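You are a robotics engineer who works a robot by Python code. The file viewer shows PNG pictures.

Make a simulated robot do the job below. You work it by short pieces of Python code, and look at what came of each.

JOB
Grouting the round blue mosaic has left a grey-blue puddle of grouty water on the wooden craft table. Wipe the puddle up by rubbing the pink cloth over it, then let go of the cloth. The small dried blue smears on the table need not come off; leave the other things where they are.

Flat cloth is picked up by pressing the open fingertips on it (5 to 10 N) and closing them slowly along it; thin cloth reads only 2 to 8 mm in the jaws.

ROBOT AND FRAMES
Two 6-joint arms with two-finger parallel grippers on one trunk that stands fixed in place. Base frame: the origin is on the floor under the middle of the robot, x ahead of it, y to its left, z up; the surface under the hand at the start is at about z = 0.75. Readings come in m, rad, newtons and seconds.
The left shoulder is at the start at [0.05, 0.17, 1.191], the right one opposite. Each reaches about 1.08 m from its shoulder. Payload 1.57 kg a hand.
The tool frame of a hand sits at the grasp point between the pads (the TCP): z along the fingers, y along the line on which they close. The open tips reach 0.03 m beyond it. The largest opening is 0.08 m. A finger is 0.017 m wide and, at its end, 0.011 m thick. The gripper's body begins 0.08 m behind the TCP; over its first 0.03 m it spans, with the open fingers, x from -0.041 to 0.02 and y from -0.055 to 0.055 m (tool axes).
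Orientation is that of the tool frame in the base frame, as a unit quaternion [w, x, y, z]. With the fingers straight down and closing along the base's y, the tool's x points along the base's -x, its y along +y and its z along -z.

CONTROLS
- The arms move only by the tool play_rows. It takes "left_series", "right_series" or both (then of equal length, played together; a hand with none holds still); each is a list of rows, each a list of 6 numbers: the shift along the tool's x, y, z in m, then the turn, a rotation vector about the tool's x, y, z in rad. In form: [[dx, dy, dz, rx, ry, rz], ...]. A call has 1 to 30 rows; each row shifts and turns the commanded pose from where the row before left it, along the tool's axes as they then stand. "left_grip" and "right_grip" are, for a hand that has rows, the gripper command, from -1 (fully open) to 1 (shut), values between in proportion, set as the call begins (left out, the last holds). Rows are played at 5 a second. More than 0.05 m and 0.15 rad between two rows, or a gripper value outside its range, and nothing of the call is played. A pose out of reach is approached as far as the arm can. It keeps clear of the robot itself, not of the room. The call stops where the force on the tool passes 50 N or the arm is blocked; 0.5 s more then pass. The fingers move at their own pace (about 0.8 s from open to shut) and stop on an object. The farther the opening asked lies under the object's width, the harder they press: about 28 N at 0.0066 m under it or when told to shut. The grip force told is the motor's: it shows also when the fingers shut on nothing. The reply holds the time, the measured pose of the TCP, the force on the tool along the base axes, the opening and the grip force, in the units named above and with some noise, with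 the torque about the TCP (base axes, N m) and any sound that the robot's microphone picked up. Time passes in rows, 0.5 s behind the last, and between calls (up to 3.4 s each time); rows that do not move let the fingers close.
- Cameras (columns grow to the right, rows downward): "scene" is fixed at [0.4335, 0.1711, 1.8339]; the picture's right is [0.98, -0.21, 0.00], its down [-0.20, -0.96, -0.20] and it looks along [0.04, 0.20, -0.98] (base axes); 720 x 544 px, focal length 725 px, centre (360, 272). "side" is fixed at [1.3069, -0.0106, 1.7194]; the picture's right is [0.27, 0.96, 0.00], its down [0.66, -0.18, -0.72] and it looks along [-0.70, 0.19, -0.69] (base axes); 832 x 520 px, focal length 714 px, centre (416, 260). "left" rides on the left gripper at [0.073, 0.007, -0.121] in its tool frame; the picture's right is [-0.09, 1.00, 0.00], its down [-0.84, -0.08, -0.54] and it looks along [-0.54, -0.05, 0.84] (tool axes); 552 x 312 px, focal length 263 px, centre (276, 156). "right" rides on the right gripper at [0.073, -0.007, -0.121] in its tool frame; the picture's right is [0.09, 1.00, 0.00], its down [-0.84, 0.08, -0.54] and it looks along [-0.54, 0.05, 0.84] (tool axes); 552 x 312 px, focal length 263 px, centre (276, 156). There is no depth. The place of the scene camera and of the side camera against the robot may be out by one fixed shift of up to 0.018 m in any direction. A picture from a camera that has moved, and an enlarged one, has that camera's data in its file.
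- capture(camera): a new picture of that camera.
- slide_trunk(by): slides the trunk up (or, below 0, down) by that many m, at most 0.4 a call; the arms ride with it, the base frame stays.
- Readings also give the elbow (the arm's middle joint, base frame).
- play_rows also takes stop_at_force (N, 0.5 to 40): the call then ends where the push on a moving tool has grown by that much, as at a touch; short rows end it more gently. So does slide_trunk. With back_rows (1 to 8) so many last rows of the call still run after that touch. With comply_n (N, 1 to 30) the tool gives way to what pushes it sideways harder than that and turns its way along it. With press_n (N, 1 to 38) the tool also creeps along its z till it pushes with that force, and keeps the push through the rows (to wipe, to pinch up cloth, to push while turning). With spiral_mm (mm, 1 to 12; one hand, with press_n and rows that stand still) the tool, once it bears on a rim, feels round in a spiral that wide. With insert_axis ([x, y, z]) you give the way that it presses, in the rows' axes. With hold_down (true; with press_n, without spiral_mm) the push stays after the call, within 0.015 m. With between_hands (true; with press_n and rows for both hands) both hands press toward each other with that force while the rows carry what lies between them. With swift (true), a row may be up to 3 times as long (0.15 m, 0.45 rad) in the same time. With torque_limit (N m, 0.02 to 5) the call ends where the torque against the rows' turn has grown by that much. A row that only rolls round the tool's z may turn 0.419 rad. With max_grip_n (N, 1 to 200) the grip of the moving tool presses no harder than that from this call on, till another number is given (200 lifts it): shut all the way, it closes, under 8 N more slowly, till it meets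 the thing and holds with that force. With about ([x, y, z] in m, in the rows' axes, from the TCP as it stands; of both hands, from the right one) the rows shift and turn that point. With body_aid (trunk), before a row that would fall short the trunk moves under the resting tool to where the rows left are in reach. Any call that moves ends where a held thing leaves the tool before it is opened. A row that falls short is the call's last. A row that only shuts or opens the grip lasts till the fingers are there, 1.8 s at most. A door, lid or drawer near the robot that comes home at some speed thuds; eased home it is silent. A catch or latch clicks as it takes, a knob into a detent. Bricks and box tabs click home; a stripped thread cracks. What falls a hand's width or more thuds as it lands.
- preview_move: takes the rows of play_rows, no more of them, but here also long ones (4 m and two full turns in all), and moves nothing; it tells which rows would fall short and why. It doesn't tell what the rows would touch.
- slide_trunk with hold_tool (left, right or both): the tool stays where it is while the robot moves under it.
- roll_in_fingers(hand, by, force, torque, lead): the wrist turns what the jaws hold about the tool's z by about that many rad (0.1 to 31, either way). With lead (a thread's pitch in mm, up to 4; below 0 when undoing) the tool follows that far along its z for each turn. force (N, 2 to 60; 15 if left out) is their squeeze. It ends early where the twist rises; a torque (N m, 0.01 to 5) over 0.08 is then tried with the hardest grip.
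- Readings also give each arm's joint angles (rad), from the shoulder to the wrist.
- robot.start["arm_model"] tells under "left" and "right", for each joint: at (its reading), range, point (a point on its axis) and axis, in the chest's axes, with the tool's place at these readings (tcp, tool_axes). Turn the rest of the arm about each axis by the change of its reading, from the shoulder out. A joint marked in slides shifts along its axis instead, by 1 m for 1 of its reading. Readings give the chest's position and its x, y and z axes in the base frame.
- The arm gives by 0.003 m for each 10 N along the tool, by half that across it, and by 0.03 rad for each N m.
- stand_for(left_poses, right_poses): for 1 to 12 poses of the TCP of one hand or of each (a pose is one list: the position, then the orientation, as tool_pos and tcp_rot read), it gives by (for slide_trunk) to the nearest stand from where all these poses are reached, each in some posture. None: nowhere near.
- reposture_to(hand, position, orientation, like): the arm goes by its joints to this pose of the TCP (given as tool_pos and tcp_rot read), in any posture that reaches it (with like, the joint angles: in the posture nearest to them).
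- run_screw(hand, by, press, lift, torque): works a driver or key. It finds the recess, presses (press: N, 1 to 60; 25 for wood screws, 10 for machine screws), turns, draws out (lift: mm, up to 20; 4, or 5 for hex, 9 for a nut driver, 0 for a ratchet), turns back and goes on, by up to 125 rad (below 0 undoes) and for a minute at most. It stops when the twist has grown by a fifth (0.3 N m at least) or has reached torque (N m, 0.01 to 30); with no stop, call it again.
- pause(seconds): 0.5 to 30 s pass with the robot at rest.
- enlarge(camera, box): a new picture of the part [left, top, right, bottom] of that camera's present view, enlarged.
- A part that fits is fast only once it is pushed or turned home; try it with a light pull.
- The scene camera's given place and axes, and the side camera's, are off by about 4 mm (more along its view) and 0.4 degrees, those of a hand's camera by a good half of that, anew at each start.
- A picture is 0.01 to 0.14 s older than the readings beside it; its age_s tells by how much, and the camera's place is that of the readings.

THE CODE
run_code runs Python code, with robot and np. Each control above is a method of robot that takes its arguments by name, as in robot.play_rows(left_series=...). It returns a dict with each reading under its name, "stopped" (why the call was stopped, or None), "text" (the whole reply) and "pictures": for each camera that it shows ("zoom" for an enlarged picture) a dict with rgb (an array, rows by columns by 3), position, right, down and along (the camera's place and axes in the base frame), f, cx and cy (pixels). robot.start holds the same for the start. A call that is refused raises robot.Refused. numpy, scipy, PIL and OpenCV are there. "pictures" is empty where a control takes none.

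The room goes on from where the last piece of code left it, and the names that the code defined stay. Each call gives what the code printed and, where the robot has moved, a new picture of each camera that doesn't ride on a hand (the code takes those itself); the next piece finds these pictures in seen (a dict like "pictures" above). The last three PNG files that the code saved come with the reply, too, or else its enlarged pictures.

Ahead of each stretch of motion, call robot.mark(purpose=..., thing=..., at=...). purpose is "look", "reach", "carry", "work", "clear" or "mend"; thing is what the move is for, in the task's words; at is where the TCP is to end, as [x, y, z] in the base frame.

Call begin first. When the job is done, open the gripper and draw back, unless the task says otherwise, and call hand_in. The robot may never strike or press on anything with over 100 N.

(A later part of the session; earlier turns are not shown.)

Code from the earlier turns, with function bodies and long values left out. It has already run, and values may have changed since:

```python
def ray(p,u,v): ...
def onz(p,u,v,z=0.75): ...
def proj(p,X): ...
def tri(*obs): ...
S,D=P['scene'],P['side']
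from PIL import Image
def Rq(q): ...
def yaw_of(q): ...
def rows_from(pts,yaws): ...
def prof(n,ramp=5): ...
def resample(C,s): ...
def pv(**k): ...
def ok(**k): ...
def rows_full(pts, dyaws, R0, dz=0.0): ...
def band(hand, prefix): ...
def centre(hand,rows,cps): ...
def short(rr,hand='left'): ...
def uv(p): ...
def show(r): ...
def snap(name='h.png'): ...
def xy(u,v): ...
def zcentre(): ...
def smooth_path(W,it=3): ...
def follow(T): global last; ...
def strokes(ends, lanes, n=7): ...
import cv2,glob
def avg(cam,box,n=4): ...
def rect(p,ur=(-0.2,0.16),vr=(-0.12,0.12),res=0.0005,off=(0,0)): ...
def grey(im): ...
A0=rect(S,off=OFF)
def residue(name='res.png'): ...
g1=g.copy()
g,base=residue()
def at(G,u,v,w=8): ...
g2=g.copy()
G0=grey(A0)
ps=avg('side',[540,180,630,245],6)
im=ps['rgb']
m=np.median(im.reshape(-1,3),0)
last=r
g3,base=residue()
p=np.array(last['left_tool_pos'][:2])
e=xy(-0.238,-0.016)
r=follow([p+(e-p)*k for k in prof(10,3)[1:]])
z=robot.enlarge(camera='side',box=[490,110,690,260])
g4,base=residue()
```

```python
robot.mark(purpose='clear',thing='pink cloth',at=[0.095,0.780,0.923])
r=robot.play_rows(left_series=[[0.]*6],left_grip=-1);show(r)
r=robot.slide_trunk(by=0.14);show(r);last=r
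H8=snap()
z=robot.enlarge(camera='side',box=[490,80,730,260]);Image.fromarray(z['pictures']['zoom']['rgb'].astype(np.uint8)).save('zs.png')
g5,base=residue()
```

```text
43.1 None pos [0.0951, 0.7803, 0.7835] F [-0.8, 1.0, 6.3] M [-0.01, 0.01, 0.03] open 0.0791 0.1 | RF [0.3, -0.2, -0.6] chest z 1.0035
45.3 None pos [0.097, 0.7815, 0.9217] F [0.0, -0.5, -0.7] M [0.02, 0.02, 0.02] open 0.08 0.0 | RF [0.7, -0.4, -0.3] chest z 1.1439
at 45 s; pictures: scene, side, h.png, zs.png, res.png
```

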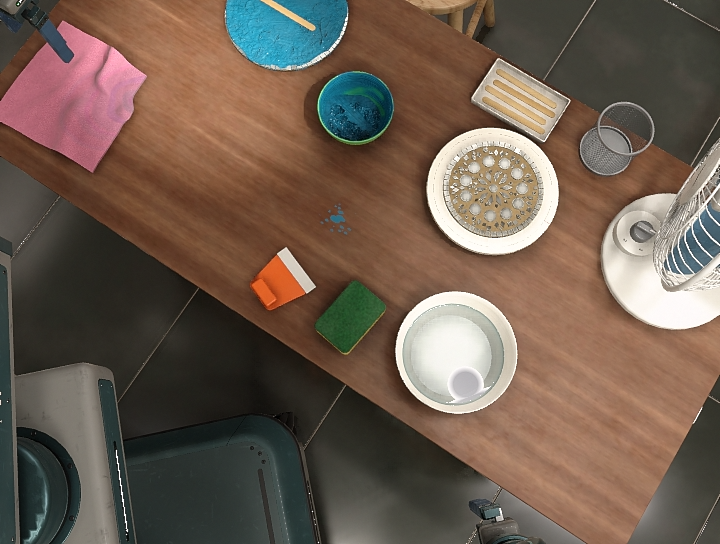

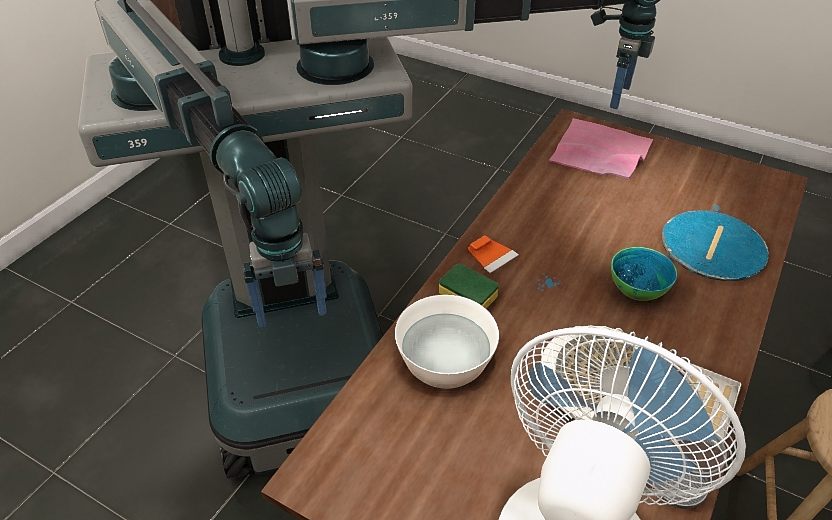

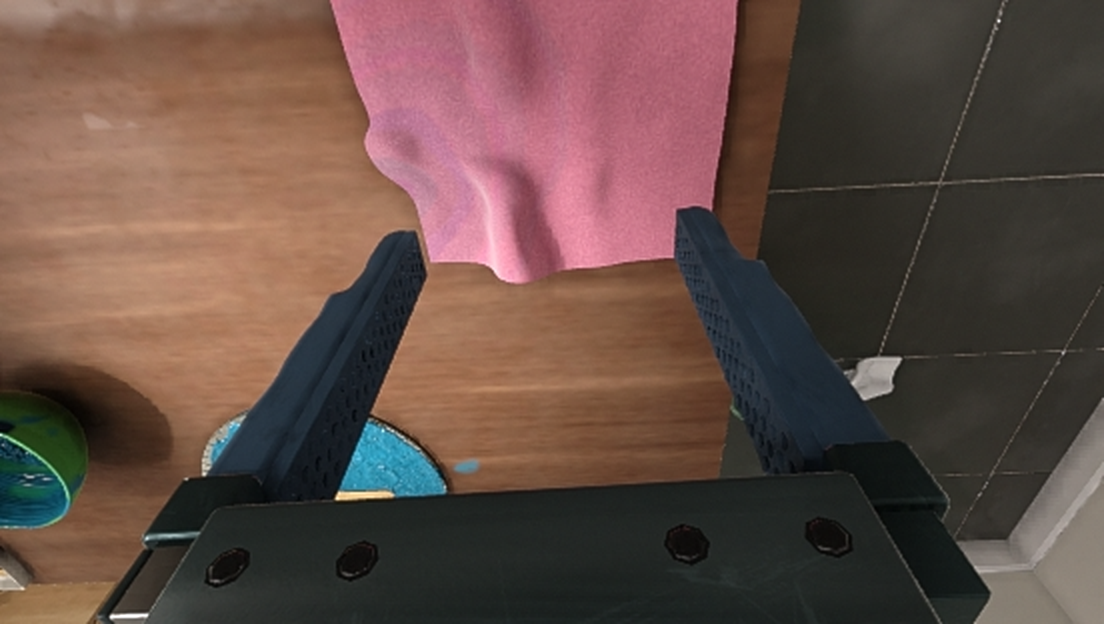

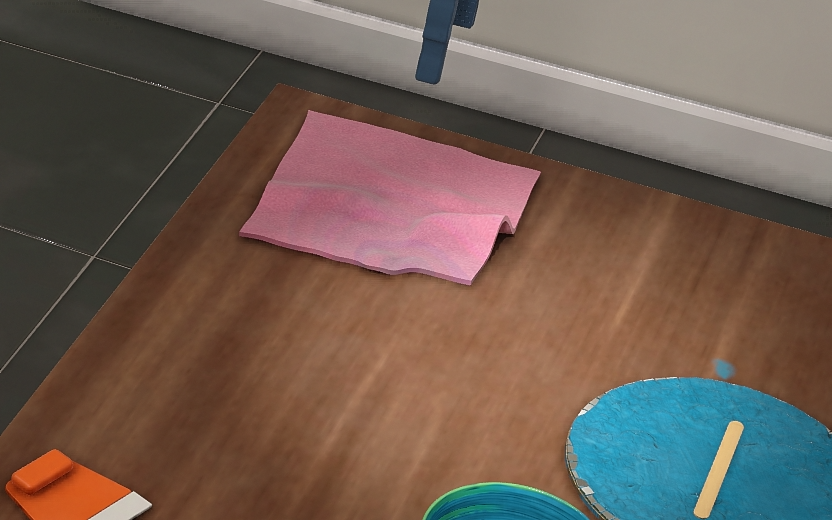

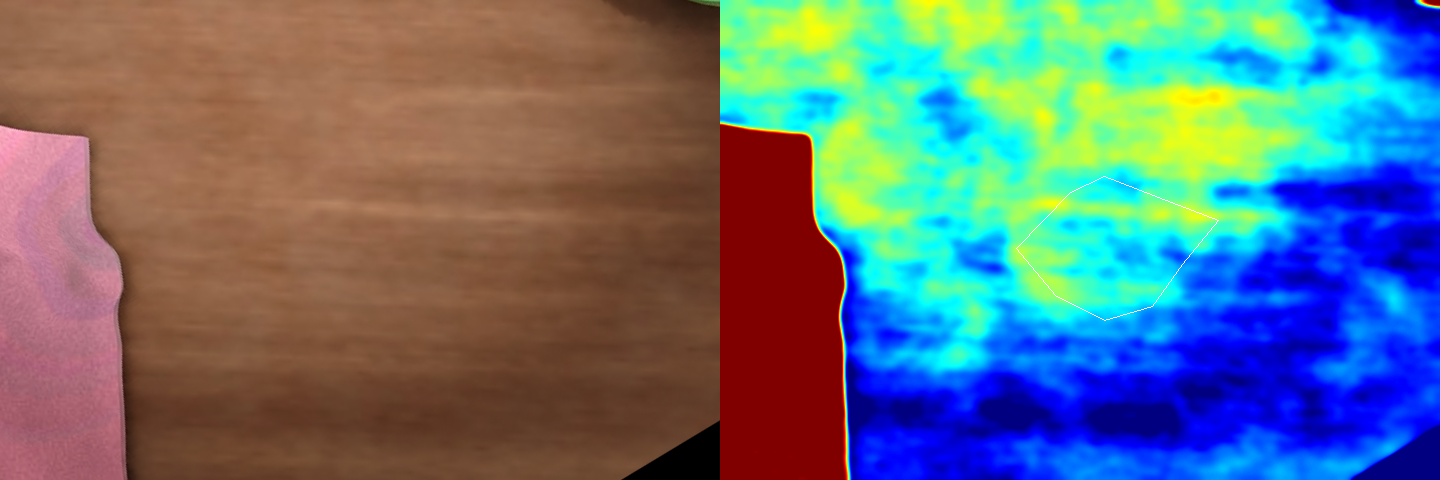

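```python
r=robot.pause(seconds=8);show(r);last=r
g6,base=residue()
for v_ in (0.025,0.012,0.0,-0.012,-0.025):
    print(v_,[(at(g3,u_,v_),at(g4,u_,v_),at(g5,u_,v_),at(g6,u_,v_)) for u_ in (-0.03,0.0,0.02,0.035)])
ps=avg('side',[530,170,640,250],6)
im=ps['rgb'];m=np.median(im.reshape(-1,3),0)
Image.fromarray(((im-m)*3+128).clip(0,255).astype(np.uint8)).save('zs.png')
ph=avg('left',[0,20,180,140],4);Image.fromarray(ph['rgb'].clip(0,255).astype(np.uint8)).save('h.png')
now=robot.capture(camera='scene')['pictures']['scene']['rgb']
for n,(x0,y0,x1,y1) in dict(spreader=(245,243,320,313),sponge=(312,277,390,357),bowl=(315,68,397,147),mosaic=(222,8,352,72),plate=(425,125,562,257),tray=(470,55,575,145),cup=(578,100,658,178),fan=(600,190,700,290)).items():
    res=cv2.matchTemplate(now[y0-8:y1+8,x0-8:x1+8].astype(np.uint8),S['rgb'][y0:y1,x0:x1].astype(np.uint8),cv2.TM_CCOEFF_NORMED)
    _,mx,_,loc=cv2.minMaxLoc(res);print(n,round(mx,3),(loc[0]-8,loc[1]-8))
```

```text
53.3 None pos [0.0969, 0.7814, 0.9218] F [0.3, 0.3, 0.2] M [0.02, 0.02, -0.01] open 0.08 0.0 | RF [-0.4, -0.4, -0.4] chest z 1.144
0.025 [(0.754, 0.506, 0.504, 0.505), (0.764, 0.482, 0.478, 0.479), (0.505, 0.502, 0.5, 0.5), (0.515, 0.513, 0.51, 0.51)]
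0.012 [(0.779, 0.506, 0.505, 0.505), (0.794, 0.513, 0.512, 0.511), (0.528, 0.527, 0.525, 0.525), (0.535, 0.533, 0.531, 0.531)]
0.0 [(0.749, 0.498, 0.496, 0.496), (0.793, 0.481, 0.479, 0.478), (0.486, 0.483, 0.48, 0.481), (0.499, 0.497, 0.493, 0.492)]
-0.012 [(0.772, 0.51, 0.509, 0.508), (0.756, 0.476, 0.474, 0.475), (0.478, 0.476, 0.473, 0.473), (0.461, 0.458, 0.455, 0.455)]
-0.025 [(0.738, 0.522, 0.521, 0.521), (0.671, 0.497, 0.495, 0.495), (0.496, 0.494, 0.493, 0.493), (0.448, 0.45, 0.451, 0.45)]
spreader 0.991 (0, 0)
sponge 0.965 (0, 0)
bowl 0.993 (0, 0)
mosaic 0.999 (0, 0)
plate 0.993 (0, 0)
tray 0.997 (0, 0)
cup 0.994 (0, 0)
fan 0.983 (0, 0)
at 53 s; pictures: scene, side, res.png, zs.png, h.png
```

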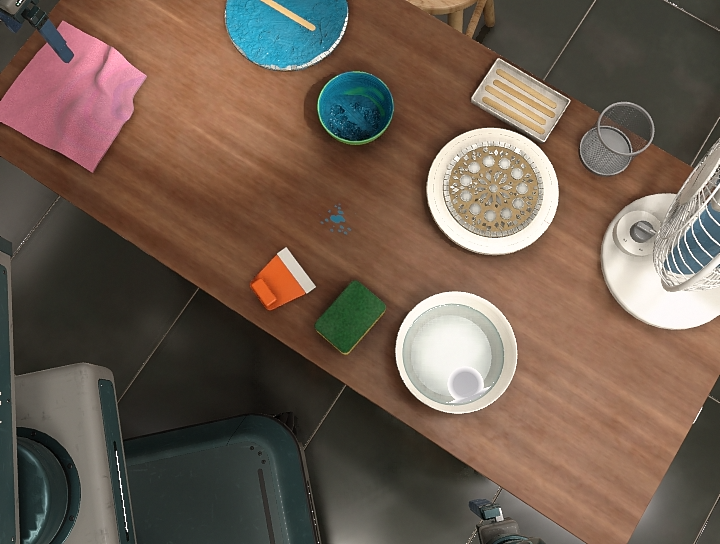

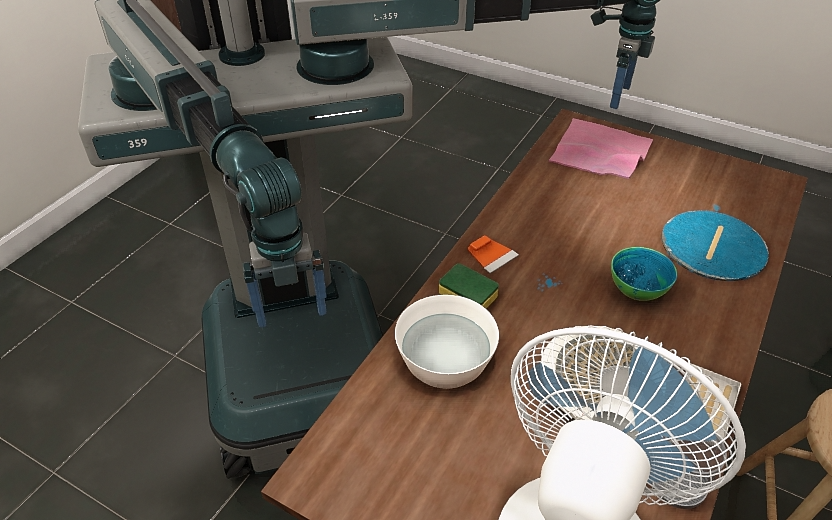

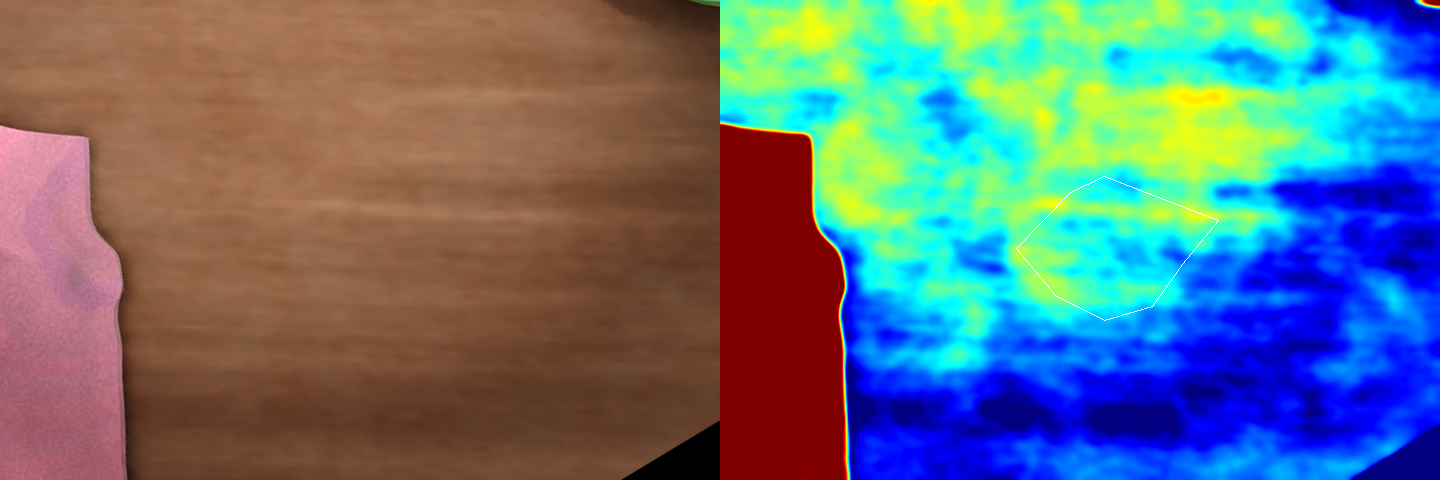

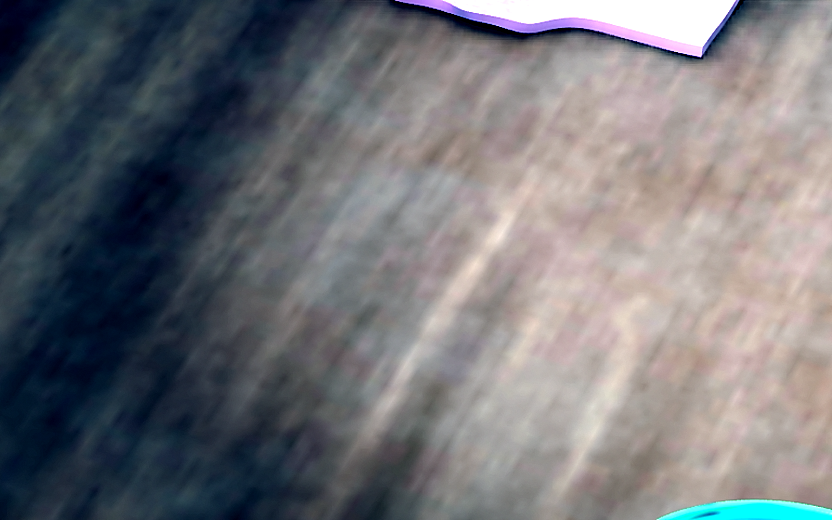

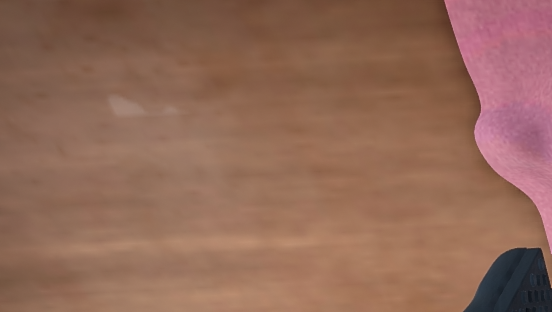

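Request:
hand_in()

```text
Handed in.
```

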